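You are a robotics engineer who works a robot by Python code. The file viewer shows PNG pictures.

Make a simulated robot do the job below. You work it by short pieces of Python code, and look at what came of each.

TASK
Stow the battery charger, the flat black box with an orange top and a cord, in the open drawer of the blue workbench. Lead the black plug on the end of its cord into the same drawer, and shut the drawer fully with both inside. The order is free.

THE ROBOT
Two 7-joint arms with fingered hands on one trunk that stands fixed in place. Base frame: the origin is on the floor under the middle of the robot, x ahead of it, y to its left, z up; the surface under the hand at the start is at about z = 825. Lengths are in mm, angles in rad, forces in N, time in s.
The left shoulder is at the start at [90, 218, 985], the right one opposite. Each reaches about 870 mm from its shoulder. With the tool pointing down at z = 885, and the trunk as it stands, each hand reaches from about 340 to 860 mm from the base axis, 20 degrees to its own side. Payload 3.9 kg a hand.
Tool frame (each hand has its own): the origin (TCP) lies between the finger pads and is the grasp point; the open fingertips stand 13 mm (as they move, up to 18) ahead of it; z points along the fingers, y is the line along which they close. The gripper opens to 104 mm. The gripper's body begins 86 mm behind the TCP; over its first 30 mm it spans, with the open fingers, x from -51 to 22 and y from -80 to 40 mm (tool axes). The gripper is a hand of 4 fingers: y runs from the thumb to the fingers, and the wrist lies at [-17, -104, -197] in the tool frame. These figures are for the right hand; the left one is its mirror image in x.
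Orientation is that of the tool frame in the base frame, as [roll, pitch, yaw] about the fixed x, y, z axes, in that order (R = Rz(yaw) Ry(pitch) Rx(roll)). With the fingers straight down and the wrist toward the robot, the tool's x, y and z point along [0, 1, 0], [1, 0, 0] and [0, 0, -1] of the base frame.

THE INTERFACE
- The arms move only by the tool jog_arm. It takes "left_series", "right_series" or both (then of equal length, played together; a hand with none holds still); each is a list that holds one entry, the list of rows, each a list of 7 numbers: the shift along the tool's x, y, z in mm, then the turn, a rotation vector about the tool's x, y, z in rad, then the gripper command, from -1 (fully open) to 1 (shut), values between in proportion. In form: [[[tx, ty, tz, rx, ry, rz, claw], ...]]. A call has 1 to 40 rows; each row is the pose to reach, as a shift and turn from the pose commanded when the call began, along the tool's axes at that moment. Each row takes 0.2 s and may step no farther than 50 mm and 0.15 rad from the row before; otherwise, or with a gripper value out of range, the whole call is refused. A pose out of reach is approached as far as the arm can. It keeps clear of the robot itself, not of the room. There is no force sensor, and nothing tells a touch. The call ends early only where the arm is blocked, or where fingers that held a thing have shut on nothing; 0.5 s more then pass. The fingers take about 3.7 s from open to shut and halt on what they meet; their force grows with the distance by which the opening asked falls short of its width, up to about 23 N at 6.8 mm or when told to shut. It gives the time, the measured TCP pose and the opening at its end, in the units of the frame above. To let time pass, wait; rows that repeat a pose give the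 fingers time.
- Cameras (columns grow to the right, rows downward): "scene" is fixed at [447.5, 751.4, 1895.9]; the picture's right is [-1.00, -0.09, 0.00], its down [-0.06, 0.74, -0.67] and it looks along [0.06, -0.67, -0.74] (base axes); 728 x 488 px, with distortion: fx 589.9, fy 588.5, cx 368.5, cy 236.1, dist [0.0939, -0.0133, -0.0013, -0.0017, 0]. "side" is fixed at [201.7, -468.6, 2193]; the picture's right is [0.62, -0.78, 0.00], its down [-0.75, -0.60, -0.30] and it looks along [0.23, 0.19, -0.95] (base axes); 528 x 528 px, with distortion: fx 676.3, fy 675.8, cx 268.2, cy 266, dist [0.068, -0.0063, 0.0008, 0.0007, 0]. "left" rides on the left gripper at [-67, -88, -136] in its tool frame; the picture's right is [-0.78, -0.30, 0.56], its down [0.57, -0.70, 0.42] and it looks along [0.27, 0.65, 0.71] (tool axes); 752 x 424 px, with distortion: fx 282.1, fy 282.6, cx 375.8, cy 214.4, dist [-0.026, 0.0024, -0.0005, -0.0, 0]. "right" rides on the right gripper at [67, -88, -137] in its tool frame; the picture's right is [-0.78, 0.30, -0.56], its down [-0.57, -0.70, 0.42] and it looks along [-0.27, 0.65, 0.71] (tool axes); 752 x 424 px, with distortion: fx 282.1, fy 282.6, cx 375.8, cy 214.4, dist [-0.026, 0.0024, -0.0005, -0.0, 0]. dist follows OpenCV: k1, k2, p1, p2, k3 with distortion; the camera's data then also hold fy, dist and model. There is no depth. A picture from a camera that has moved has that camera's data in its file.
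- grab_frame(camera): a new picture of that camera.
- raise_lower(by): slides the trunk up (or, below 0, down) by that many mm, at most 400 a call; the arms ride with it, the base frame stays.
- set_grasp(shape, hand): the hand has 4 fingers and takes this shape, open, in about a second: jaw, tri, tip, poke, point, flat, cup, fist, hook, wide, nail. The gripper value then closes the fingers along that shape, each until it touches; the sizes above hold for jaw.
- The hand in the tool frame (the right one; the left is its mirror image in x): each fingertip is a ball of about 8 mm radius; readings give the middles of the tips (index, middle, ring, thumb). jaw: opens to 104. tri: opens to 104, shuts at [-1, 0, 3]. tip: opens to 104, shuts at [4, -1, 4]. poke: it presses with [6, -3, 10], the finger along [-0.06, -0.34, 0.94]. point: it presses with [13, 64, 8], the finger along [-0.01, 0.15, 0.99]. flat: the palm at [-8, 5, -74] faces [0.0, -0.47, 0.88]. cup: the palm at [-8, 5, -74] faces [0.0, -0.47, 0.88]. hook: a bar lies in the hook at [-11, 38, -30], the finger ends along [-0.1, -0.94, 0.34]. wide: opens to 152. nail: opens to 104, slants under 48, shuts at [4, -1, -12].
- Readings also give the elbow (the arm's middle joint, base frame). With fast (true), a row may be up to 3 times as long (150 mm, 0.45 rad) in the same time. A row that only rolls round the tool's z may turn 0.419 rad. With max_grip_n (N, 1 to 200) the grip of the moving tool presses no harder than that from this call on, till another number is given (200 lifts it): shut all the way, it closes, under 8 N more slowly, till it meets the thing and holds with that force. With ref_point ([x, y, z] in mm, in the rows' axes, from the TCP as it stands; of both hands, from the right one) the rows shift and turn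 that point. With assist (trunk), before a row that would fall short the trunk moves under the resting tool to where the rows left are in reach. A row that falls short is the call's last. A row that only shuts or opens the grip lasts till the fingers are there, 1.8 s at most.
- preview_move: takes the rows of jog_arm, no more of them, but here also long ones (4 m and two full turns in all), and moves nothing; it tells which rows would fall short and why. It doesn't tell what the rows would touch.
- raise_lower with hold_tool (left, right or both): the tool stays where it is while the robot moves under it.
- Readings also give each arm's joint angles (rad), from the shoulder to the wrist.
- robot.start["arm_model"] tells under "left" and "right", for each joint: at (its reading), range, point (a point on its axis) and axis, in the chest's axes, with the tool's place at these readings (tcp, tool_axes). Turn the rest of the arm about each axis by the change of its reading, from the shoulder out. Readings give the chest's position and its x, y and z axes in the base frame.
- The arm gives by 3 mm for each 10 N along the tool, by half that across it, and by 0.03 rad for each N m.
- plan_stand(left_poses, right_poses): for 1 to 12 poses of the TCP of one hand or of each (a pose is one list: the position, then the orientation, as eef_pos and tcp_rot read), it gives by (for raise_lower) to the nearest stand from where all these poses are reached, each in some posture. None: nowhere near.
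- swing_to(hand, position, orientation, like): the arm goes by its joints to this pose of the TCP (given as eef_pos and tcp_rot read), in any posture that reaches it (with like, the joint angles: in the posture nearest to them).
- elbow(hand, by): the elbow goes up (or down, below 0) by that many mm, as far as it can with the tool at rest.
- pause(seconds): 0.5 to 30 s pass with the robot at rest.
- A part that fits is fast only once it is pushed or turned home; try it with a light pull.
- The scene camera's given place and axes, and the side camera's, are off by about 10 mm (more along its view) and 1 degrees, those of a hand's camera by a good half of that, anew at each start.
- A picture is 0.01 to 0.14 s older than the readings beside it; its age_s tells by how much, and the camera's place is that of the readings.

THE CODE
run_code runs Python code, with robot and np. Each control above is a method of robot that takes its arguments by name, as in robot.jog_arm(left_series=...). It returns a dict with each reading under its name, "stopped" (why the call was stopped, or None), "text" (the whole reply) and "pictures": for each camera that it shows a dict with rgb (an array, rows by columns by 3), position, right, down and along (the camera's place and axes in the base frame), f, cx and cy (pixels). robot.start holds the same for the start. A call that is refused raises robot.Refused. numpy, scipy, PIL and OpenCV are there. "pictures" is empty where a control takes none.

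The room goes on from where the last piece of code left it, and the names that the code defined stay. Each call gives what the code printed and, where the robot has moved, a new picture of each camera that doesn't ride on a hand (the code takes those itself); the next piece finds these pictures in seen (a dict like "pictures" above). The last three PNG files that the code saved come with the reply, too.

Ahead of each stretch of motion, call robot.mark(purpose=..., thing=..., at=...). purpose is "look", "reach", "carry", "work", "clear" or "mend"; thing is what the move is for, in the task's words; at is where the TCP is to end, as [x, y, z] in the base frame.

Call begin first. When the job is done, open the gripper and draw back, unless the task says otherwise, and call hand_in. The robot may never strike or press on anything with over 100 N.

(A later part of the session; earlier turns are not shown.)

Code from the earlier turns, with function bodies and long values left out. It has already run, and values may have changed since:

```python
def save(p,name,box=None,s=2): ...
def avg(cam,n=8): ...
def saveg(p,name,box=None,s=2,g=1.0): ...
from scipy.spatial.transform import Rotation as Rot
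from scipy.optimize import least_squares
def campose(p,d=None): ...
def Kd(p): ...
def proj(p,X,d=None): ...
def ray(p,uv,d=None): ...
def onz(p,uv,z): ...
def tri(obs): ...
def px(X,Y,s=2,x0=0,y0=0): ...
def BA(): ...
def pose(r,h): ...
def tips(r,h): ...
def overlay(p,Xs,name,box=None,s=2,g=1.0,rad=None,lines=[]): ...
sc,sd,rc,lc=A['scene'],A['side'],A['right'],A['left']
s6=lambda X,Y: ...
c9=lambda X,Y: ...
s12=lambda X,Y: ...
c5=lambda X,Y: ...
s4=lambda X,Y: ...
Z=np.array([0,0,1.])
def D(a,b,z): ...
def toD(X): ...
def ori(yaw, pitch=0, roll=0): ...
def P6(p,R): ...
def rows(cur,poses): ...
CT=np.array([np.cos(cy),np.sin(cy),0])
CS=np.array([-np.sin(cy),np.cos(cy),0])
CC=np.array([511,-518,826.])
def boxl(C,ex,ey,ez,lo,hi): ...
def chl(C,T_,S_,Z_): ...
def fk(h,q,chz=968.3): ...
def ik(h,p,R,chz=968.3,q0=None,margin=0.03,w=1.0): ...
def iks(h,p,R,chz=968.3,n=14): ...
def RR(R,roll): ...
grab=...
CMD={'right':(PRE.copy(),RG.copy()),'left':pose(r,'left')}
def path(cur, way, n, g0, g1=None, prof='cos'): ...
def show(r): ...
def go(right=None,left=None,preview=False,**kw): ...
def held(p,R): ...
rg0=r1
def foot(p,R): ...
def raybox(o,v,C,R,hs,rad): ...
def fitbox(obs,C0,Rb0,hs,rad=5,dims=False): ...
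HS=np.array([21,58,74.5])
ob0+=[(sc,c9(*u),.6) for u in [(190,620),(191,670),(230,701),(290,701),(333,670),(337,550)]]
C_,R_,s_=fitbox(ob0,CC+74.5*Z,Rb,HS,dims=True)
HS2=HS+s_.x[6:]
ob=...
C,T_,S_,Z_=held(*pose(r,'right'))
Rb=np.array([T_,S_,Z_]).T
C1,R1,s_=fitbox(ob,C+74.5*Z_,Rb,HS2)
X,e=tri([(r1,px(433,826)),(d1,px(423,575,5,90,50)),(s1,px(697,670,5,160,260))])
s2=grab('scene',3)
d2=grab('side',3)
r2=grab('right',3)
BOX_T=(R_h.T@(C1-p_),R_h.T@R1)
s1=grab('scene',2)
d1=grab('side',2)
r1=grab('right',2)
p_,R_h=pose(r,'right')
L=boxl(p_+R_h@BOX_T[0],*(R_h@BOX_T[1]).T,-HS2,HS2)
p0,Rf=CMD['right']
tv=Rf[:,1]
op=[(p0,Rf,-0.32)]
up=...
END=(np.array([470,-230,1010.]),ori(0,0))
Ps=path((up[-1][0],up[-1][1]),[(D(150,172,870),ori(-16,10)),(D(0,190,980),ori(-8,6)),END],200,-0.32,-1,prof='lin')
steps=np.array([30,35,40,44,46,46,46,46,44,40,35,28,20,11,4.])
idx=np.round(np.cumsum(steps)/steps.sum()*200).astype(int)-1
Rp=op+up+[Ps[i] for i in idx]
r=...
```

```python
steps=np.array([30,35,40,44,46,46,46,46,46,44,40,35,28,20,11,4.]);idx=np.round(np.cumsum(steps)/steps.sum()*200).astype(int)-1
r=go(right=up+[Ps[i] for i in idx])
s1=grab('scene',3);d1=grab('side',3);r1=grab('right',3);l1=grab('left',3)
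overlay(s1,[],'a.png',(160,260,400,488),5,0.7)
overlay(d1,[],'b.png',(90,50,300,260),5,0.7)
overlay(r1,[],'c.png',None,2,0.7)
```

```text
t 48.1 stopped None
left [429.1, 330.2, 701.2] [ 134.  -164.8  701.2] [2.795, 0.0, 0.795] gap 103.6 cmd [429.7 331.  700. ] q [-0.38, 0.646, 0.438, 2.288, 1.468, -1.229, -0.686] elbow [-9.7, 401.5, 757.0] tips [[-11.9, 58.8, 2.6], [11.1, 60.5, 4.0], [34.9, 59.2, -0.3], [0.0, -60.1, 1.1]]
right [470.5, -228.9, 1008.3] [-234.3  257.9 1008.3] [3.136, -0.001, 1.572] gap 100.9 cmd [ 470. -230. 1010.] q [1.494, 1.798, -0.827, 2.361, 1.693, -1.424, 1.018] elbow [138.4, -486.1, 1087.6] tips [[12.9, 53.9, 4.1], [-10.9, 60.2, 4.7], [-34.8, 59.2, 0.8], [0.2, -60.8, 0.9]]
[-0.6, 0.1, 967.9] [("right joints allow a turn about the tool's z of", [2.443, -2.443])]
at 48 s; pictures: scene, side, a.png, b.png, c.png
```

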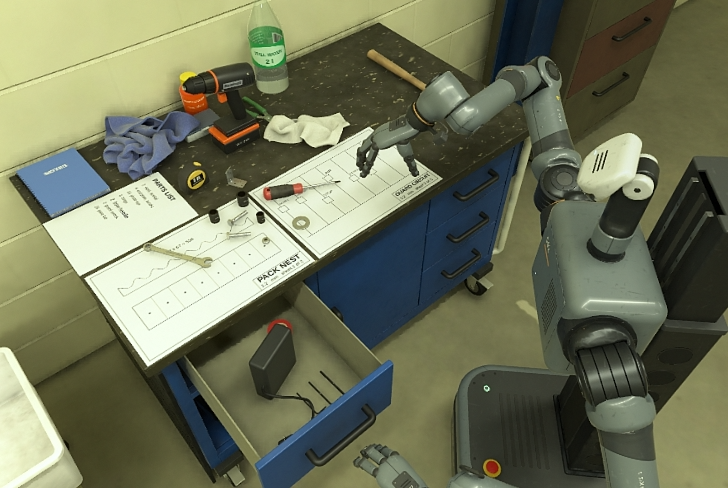

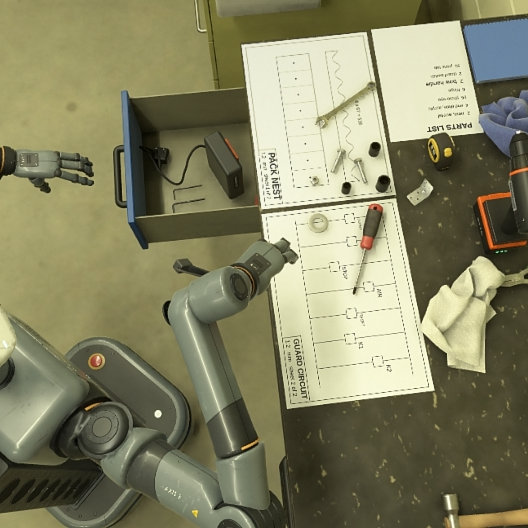

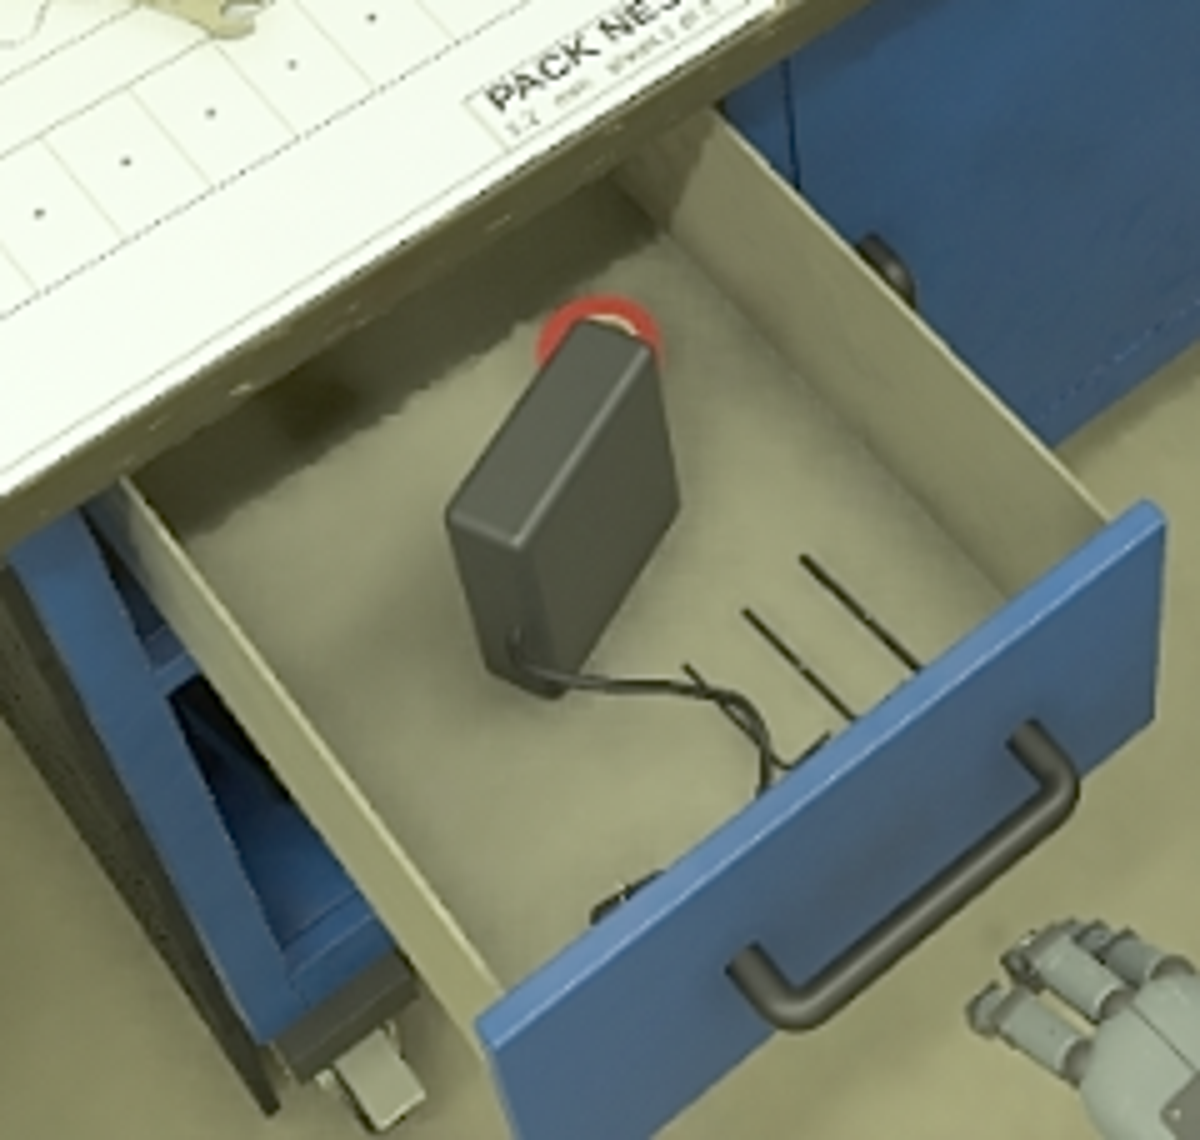

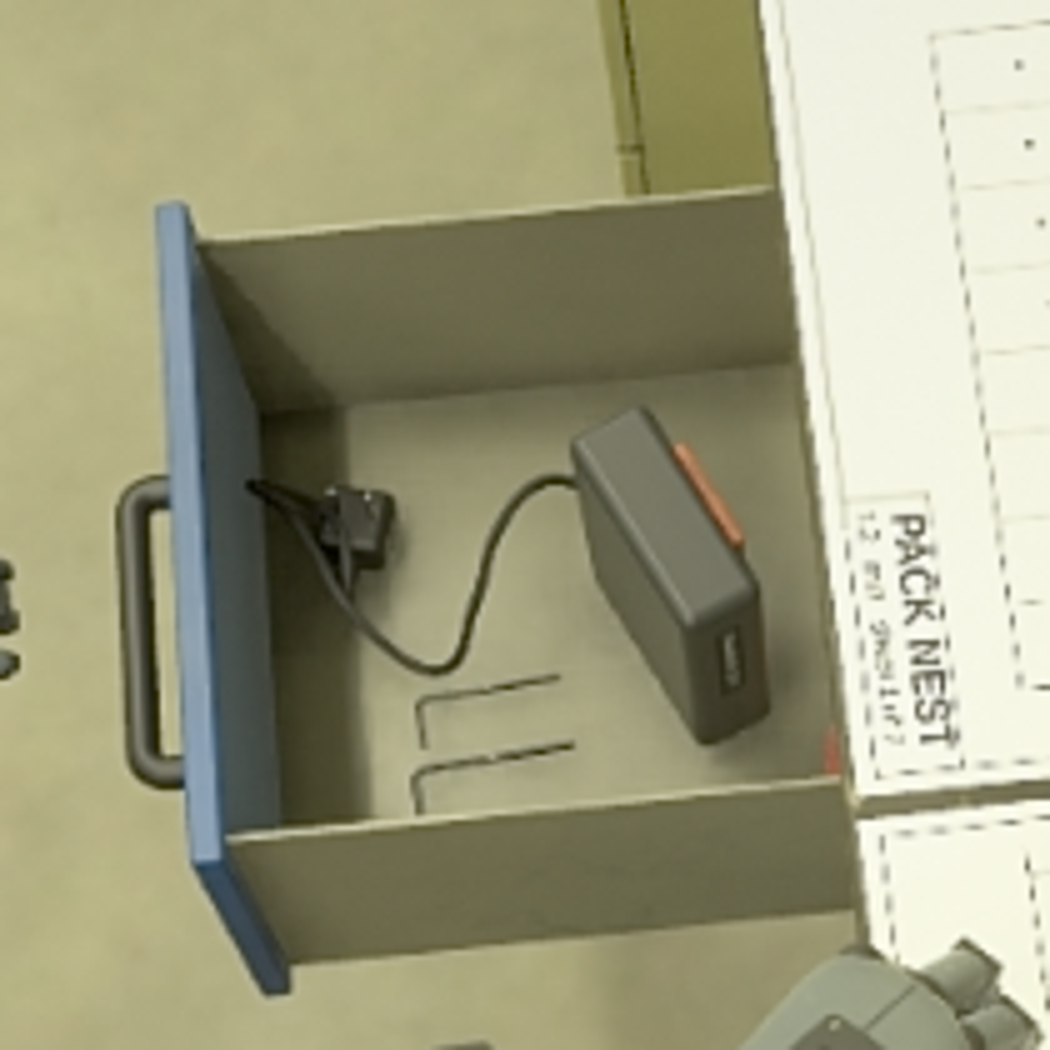

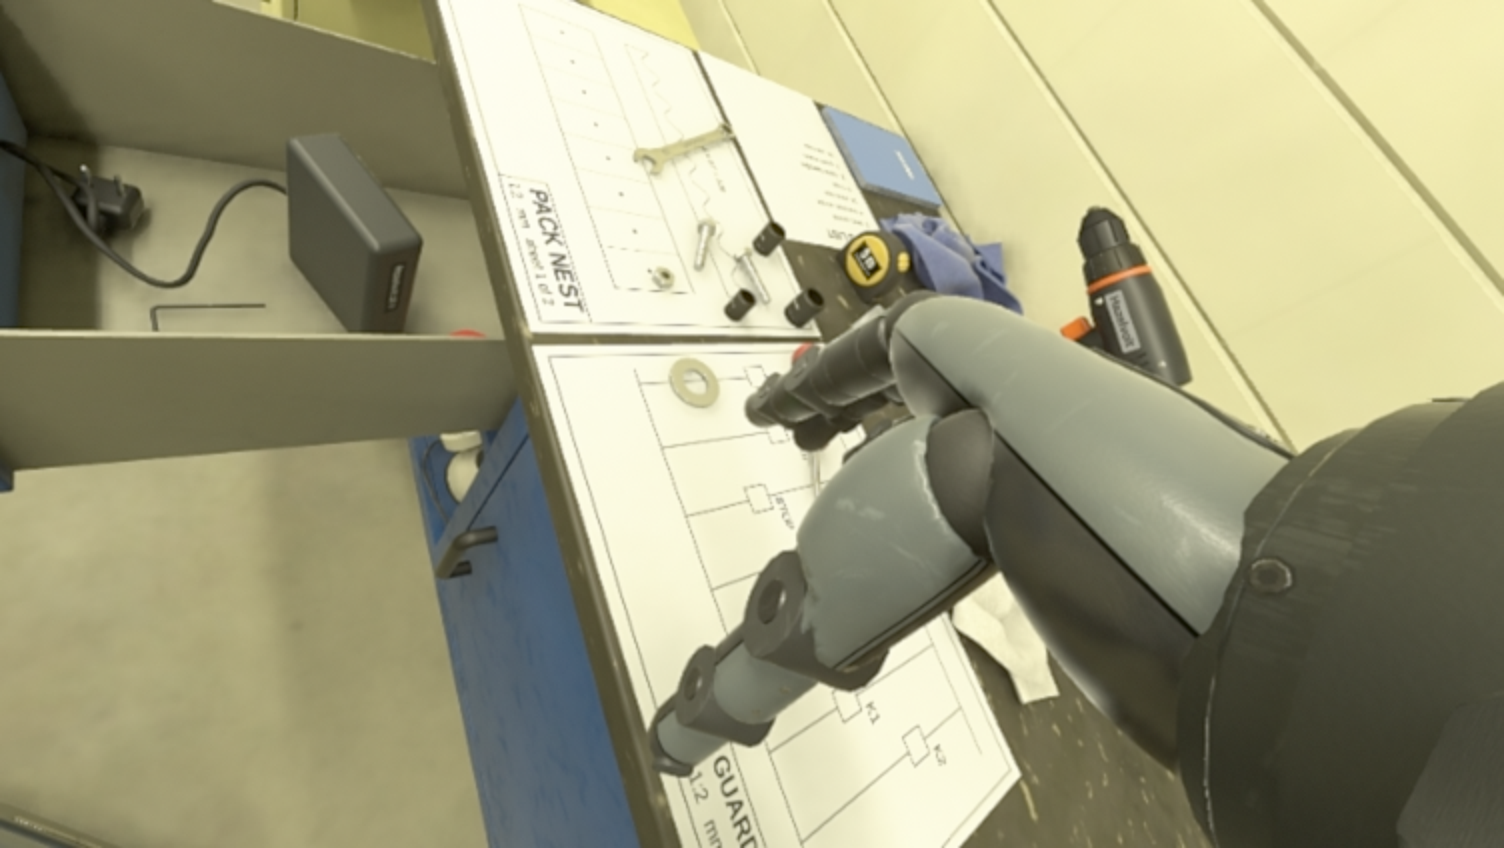

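```python
robot.mark(purpose='reach',thing='handle of the open drawer',at=[float(v) for v in D(135,-75,650)])
r=robot.set_grasp(shape='fist',hand='left');show(r)
s1=grab('scene',3);d1=grab('side',3);l1=grab('left',3)
print('charger top',toD(tri([(s1,px(517,542,5,160,260)),(d1,px(574,441,5,90,50))])[0]))
overlay(s1,[],'a.png',(300,130,540,380),5,0.7)
overlay(d1,tips(r,'left'),'b.png',(0,110,160,240),7,0.7)
overlay(l1,tips(r,'left'),'c.png',None,2,0.7)
```

```text
t 49.7 stopped None
left [429.1, 330.3, 701.3] [ 134.1 -164.9  701.3] [2.795, 0.0, 0.795] gap 0.0 cmd [429.7 331.  700. ] q [-0.38, 0.646, 0.438, 2.29, 1.468, -1.229, -0.686] elbow [-9.7, 401.5, 757.0] tips [[-8.1, -5.2, -54.8], [10.8, -6.7, -53.5], [30.3, -11.6, -54.9], [-23.5, 18.8, -18.8]]
right [470.7, -228.7, 1008.3] [-234.   257.9 1008.3] [3.138, -0.001, 1.572] gap 100.9 cmd [ 470. -230. 1010.] q [1.494, 1.796, -0.827, 2.36, 1.693, -1.426, 1.019] elbow [138.7, -485.6, 1084.2] tips [[12.9, 53.9, 4.1], [-10.9, 60.2, 4.7], [-34.8, 59.2, 0.8], [0.2, -60.8, 0.9]]
[-0.5, 0.1, 967.9] []
charger top [194.2 173.5 743.5]
at 50 s; pictures: scene, side, a.png, b.png, c.png
```

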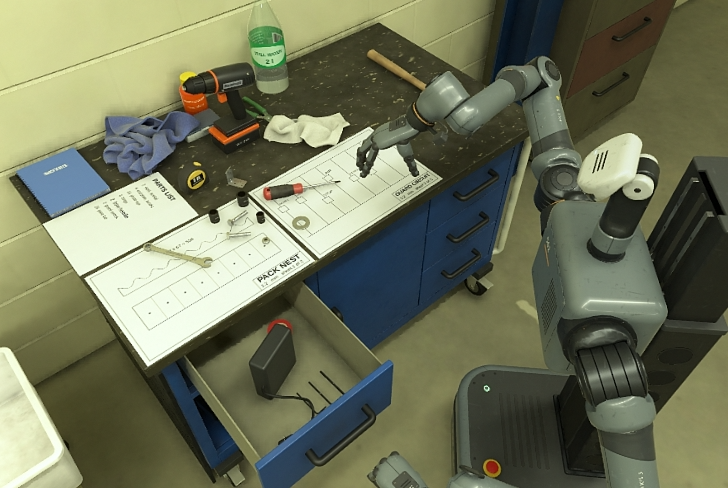

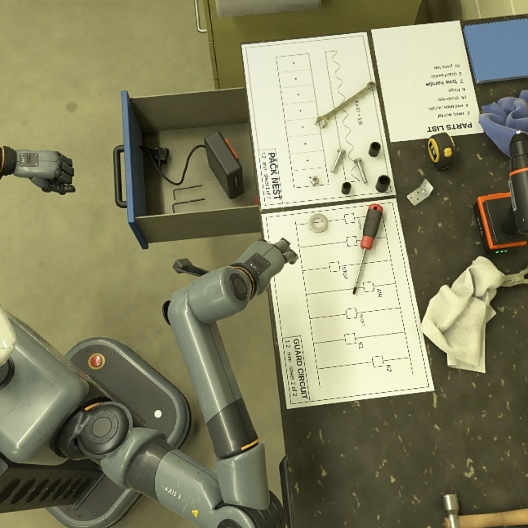

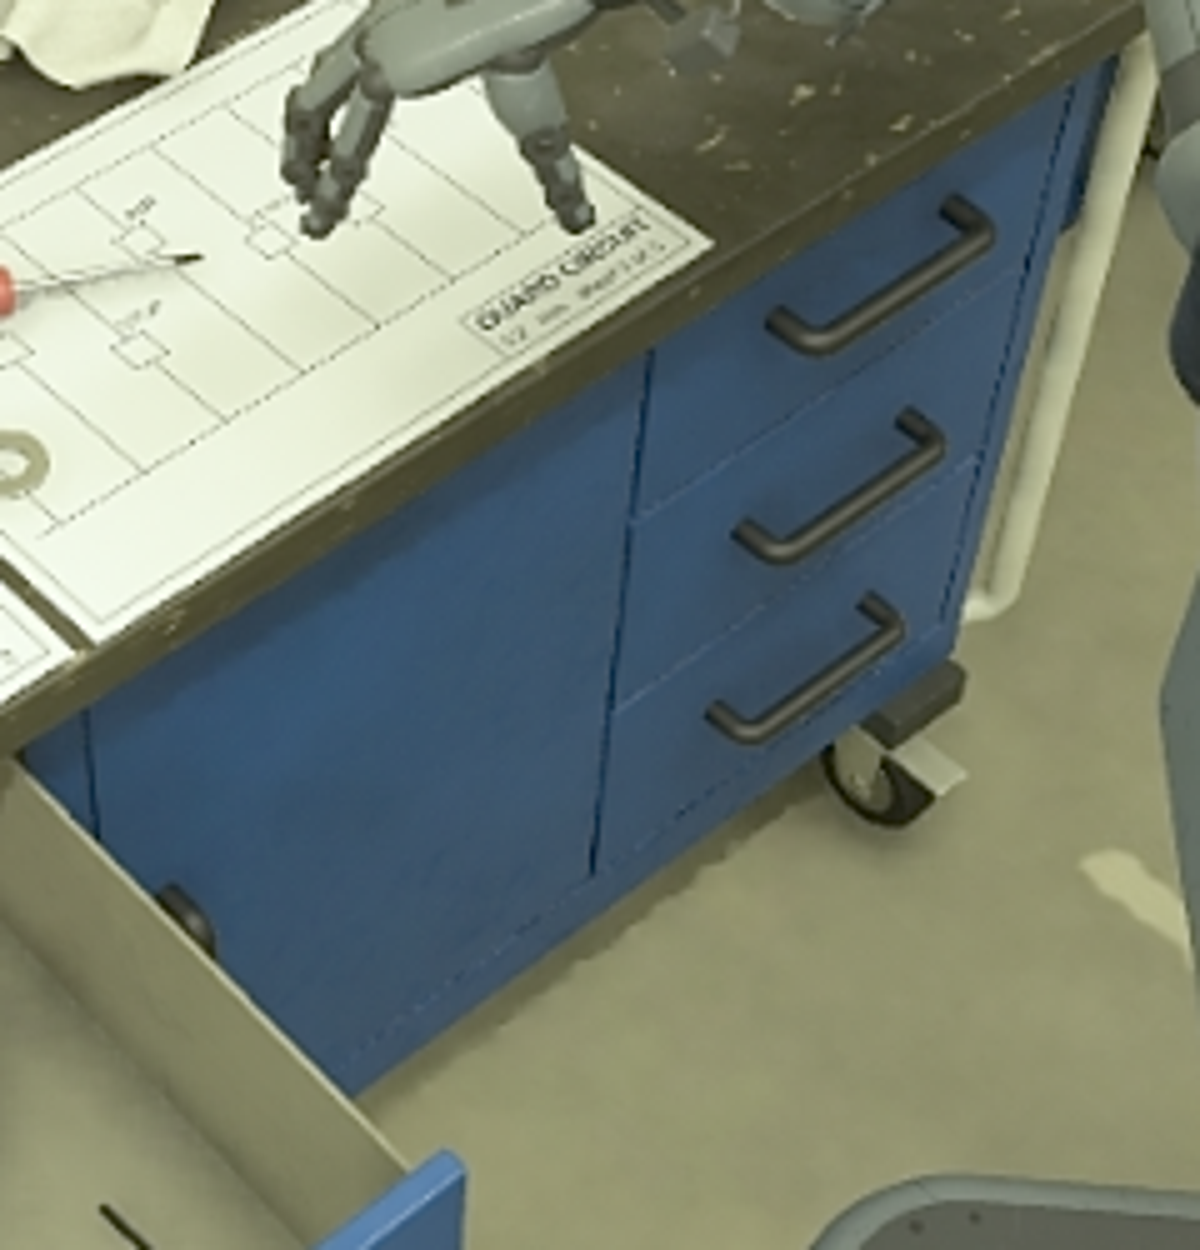

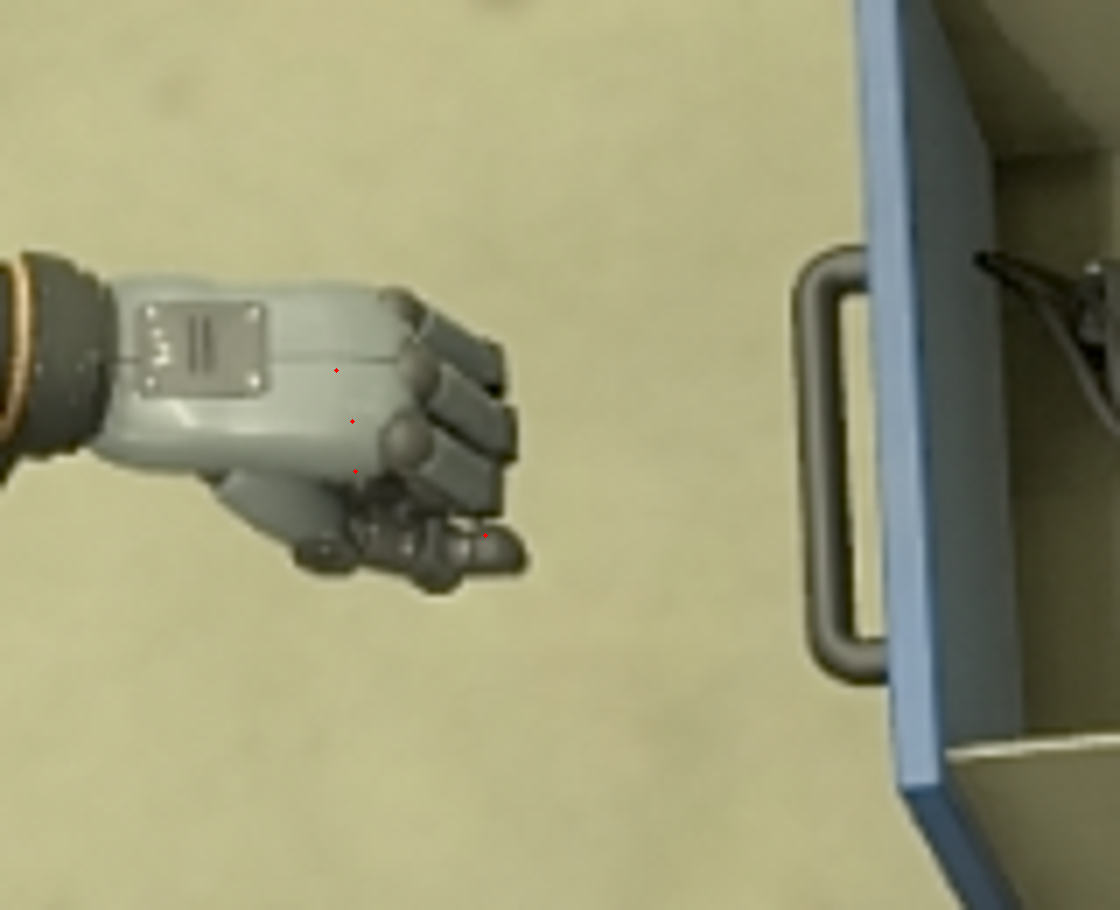

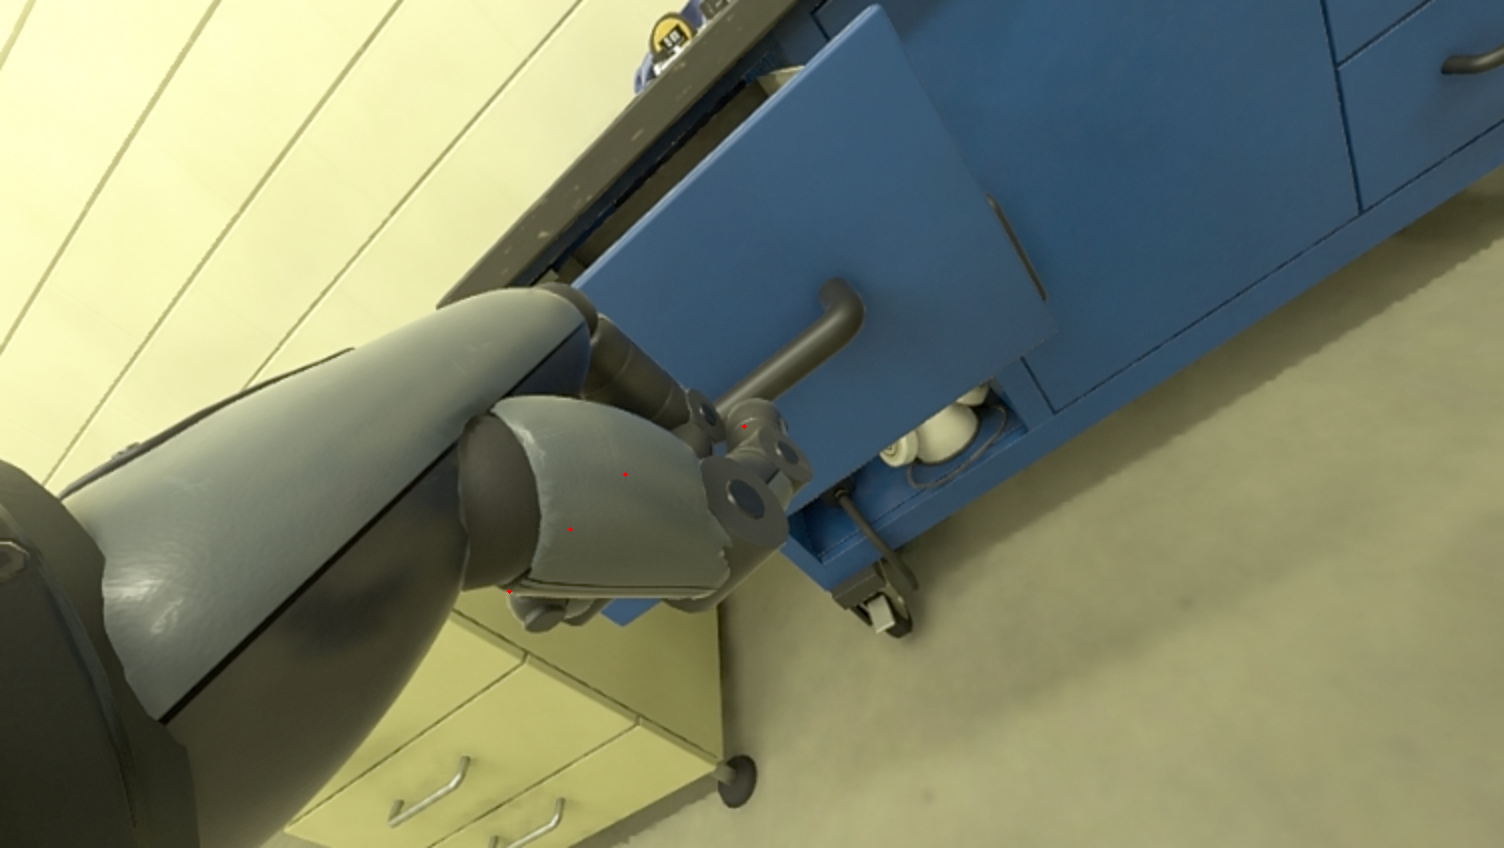

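```python
e5=lambda X,Y:px(X,Y,5,300,130); f7=lambda X,Y:px(X,Y,7,0,110)
X,e=tri([(s1,c5(1122,733)),(l1,px(837,292))]);print('own handle base',toD(X),e)
X,e=tri([(s1,c5(1165,792)),(l1,px(846,320)),(d1,f7(833,650))]);print('own handle bend',toD(X),e);hz=X[2]
print('own bar',toD(onz(s1,c5(1030,908),hz)),toD(onz(d1,f7(822,460),hz)))
print('shut bar',[toD(onz(s1,e5(*u),hz)) for u in[(830,337),(900,292),(975,243)]],'base',[toD(onz(s1,e5(*u),hz)) for u in[(776,318),(950,204)]])
X,e=tri([(s1,e5(592,876)),(l1,px(1362,211))]);print('door corner',toD(X),e)
X,e=tri([(s1,e5(611,712)),(l1,px(1336,66))]);print('door/drawer',toD(X),e)
RP=ori(-44.7,3)
ps=[(D(133,b,638),RP,-1) for b in(-120,-95,0,100,230)]
go(left=ps,preview=True)
```

```text
own handle base [ 68.9 -13.3 683.4] [1.5 1.5]
own handle bend [ 73.4 -47.4 685.1] [2.5 2.  1.4]
own bar [146.5 -46.9 685.1] [146.4 -48.5 685.1]
shut bar [array([-578.1,  287.6,  685.1]), array([-637.3,  286.9,  685.1]), array([-703. ,  286.5,  685.1])] base [array([-565.7,  319. ,  685.1]), array([-717.9,  319.5,  685.1])]
door corner [-451.8  311.   229.9] [1.7 1.7]
door/drawer [-452.4  313.1  409. ] [1.9 1.9]
['every row is in reach']
at 50 s; pictures: scene, side
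```

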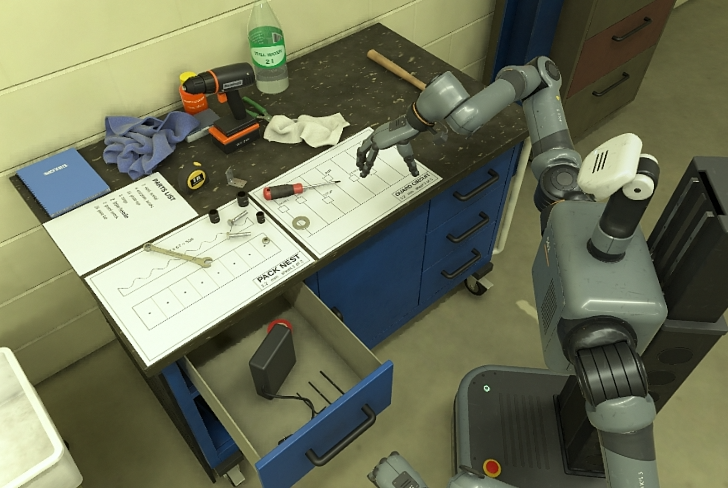

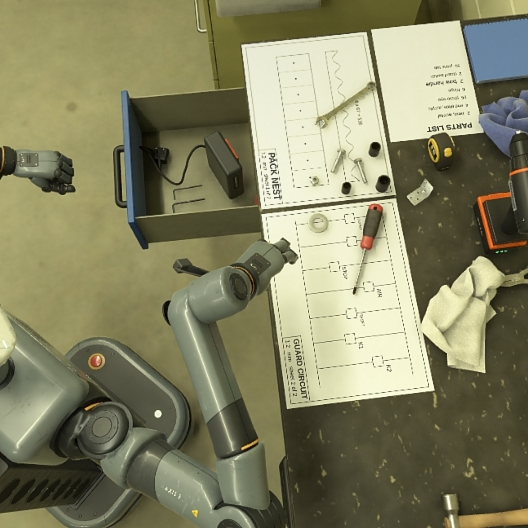

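```python
ap=path(CMD['left'],[(D(134,-135,650),ori(-44.7,7)),(D(134,-108,637),RP)],100,-1,prof='lin')
ap=[ap[i] for i in (5,18,37,58,77,91,99)]
st=np.array([5,4,4,4,4,5,7,9,11,13]+[15]*14+[13,11,9,7,4,2.]);bs=-108+np.cumsum(st);print(bs[-1],len(ap)+len(bs))
Lp=ap+[(D(134,b,637),RP,-1) for b in bs]
if go(left=Lp,preview=True):
    robot.mark(purpose='work',thing='drawer of the blue workbench',at=[float(v) for v in D(134,240,637)])
    r=go(left=Lp)
s1=grab('scene',3);d1=grab('side',3);l1=grab('left',3);r1=grab('right',3)
overlay(s1,[],'a.png',(140,240,380,468),5,0.7)
overlay(r1,[],'b.png',(100,0,340,300),4,0.7)
overlay(l1,[],'c.png',None,2,0.7)
```

```text
214.0 37
['every row is in reach']
t 57.4 stopped None
left [698.2, 62.9, 637.4] [133.3 214.5 637.4] [3.081, -0.003, 0.792] gap 96.1 cmd [698.4  63.7 637. ] q [0.747, 0.346, -0.508, 1.299, 0.799, -1.089, -0.211] elbow [298.6, 279.9, 786.3] tips [[-8.0, -4.8, -56.9], [11.7, -6.8, -56.4], [30.3, -9.9, -60.8], [-20.9, 16.0, -19.7]]
right [470.6, -228.6, 1008.4] [-234.   257.7 1008.4] [3.138, -0.001, 1.572] gap 100.9 cmd [ 470. -230. 1010.] q [1.494, 1.796, -0.827, 2.361, 1.693, -1.426, 1.019] elbow [138.7, -485.6, 1084.2] tips [[12.9, 53.9, 4.1], [-10.9, 60.2, 4.7], [-34.8, 59.2, 0.8], [0.2, -60.8, 0.9]]
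[-0.7, 0.2, 967.9] [("left joints allow a turn about the tool's z of", [0.698, -2.094])]
at 57 s; pictures: scene, side, a.png, b.png, c.png
```

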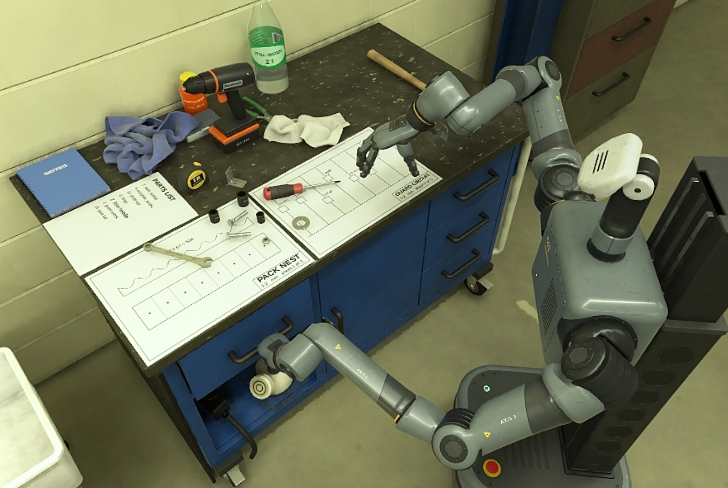

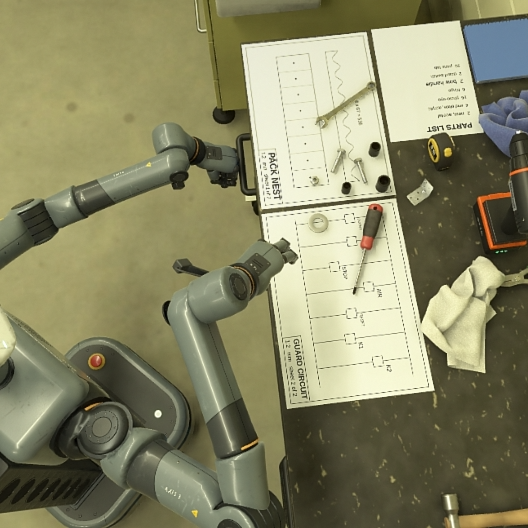

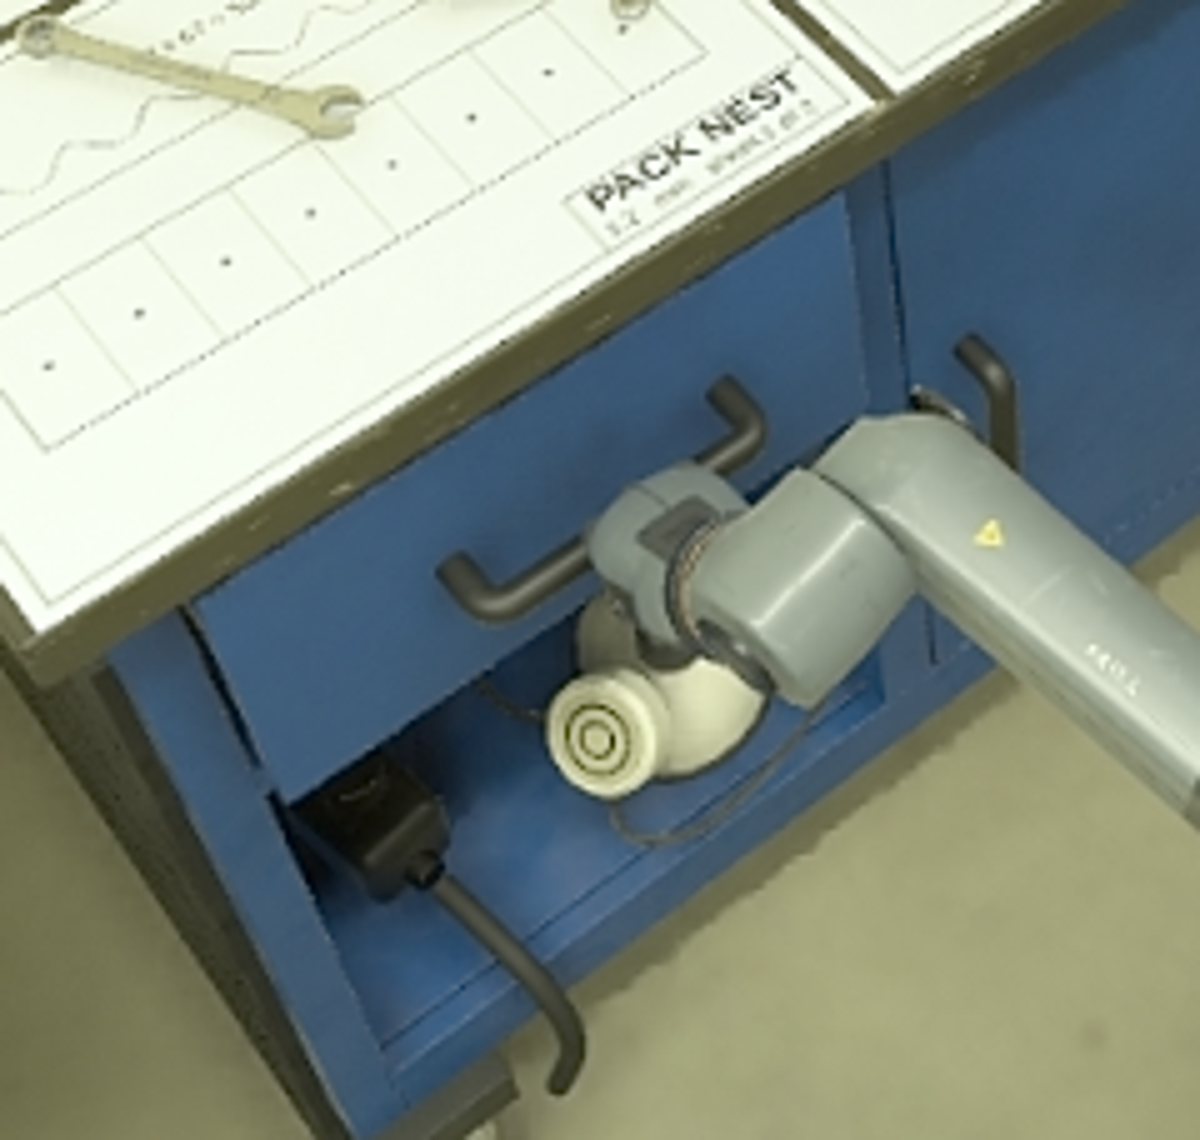

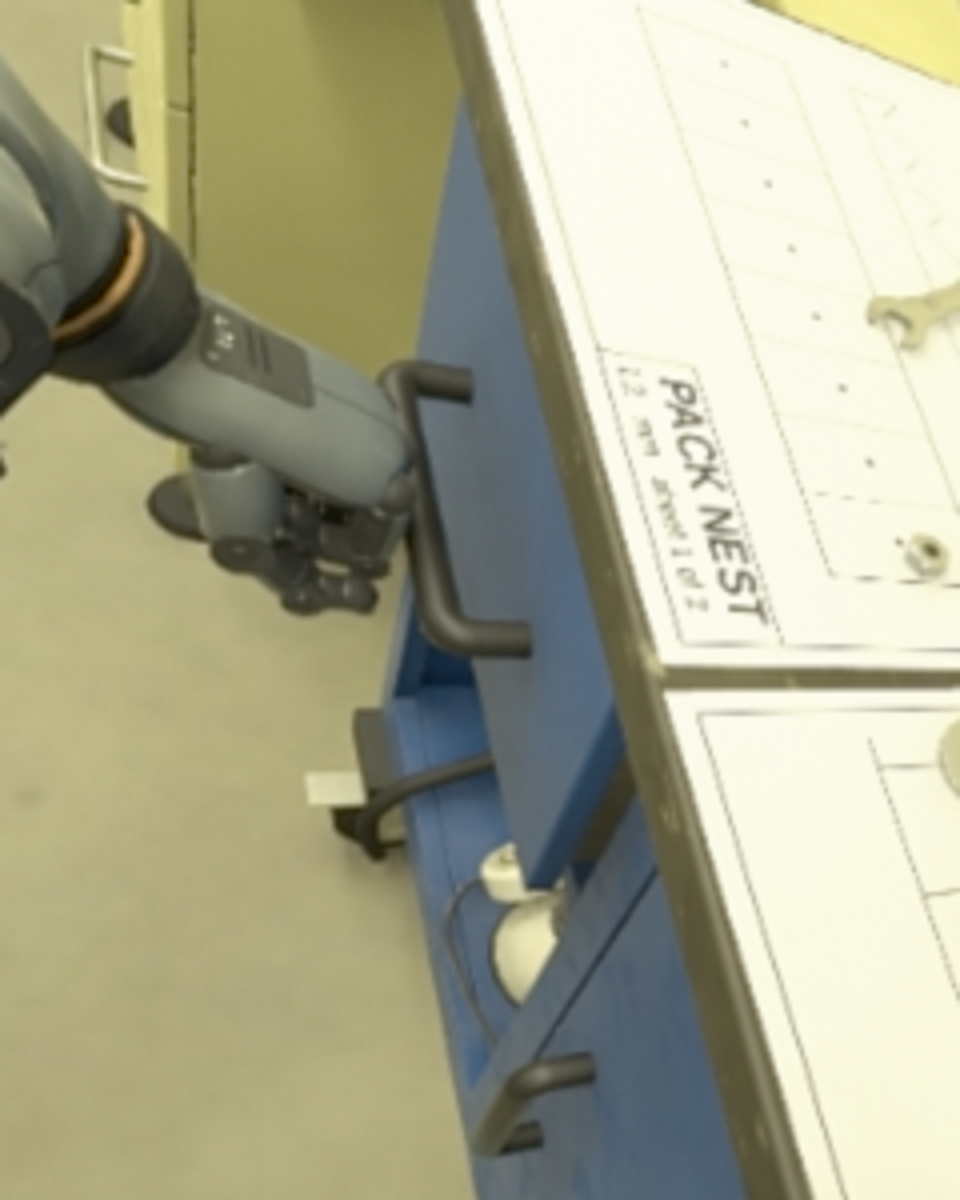

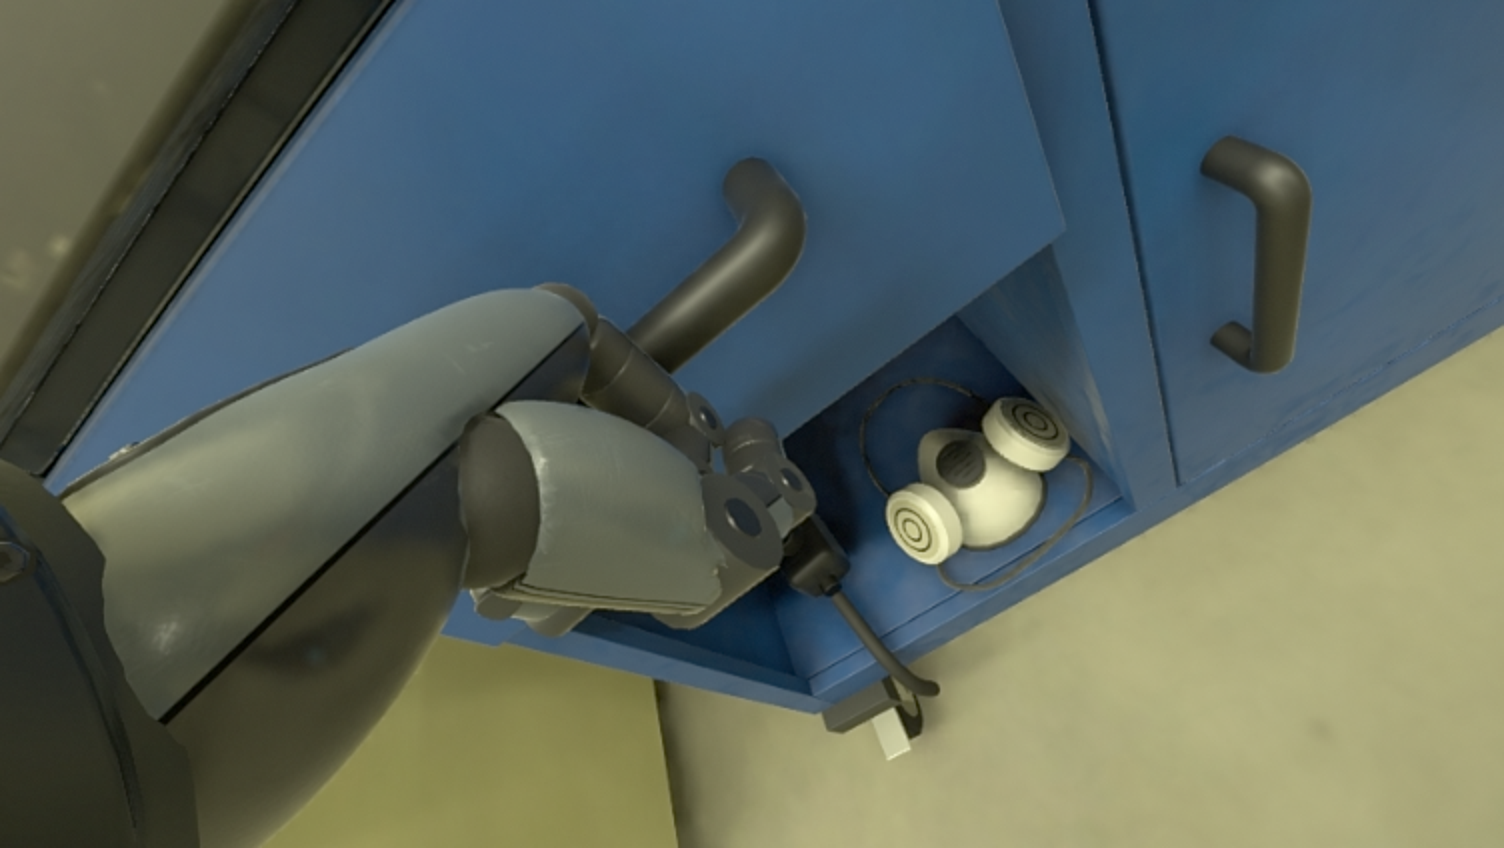

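```python
g5=lambda X,Y:px(X,Y,5,140,240); h4=lambda X,Y:px(X,Y,4,100,0)
for nm,o in [('own base',[(s1,g5(722,388)),(l1,px(748,182)),(r1,h4(528,638))]),('door base',[(s1,g5(967,346)),(l1,px(1220,156)),(r1,h4(591,1067))]),('door base low',[(l1,px(1226,335)),(r1,h4(540,1134))]),('own corner',[(l1,px(1066,229)),(r1,h4(528,886))]),('door corner',[(l1,px(1179,486)),(s1,g5(936,665))])]:
    X,e=tri(o);print(nm,toD(X),e)
```

```text
own base [ 68.8 287.9 684.7] [2.3 2.1 1.8]
door base [-96.8 314.  536.1] [2.1 1.4 1.9]
door base low [-96.6 314.6 397.7] [1.7 1.7]
own corner [-11.7 290.  584.4] [3. 3.]
door corner [-50.7 301.3 252.3] [1.6 1.6]
at 57 s; pictures: none, as the robot has not moved
```

```python
bs=214+np.cumsum([2,4,5,5,4,3,2.5,2,1.5])
r=go(left=[(D(134,b,637),RP,-1) for b in bs])
s1=grab('scene',3);d1=grab('side',3);l1=grab('left',3);r1=grab('right',3)
overlay(s1,[],'a.png',(140,240,380,468),5,0.7)
overlay(r1,[],'b.png',(100,0,340,300),4,0.7)
overlay(l1,[],'c.png',None,2,0.7)
```

```text
t 59.5 stopped None
left [718.1, 43.9, 638.2] [133.8 242.  638.2] [3.08, -0.007, 0.794] gap 96.1 cmd [719.   43.3 637. ] q [0.836, 0.29, -0.527, 1.152, 0.81, -1.044, -0.234] elbow [316.7, 256.1, 804.0] tips [[-8.0, -4.8, -56.9], [11.1, -7.0, -56.6], [30.3, -9.9, -60.8], [-20.9, 16.0, -19.7]]
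right [470.1, -226.8, 1009.6] [-233.1  256.1 1009.6] [3.136, 0.0, 1.572] gap 100.9 cmd [ 470. -230. 1010.] q [1.494, 1.796, -0.827, 2.36, 1.691, -1.426, 1.019] elbow [137.4, -485.1, 1086.1] tips [[12.9, 53.9, 4.1], [-10.9, 60.2, 4.7], [-34.8, 59.2, 0.8], [0.2, -60.8, 0.9]]
[-1.3, 0.4, 969.8] [("left joints allow a turn about the tool's z of", [0.524, -1.745])]
at 59 s; pictures: scene, side, a.png, b.png, c.png
```

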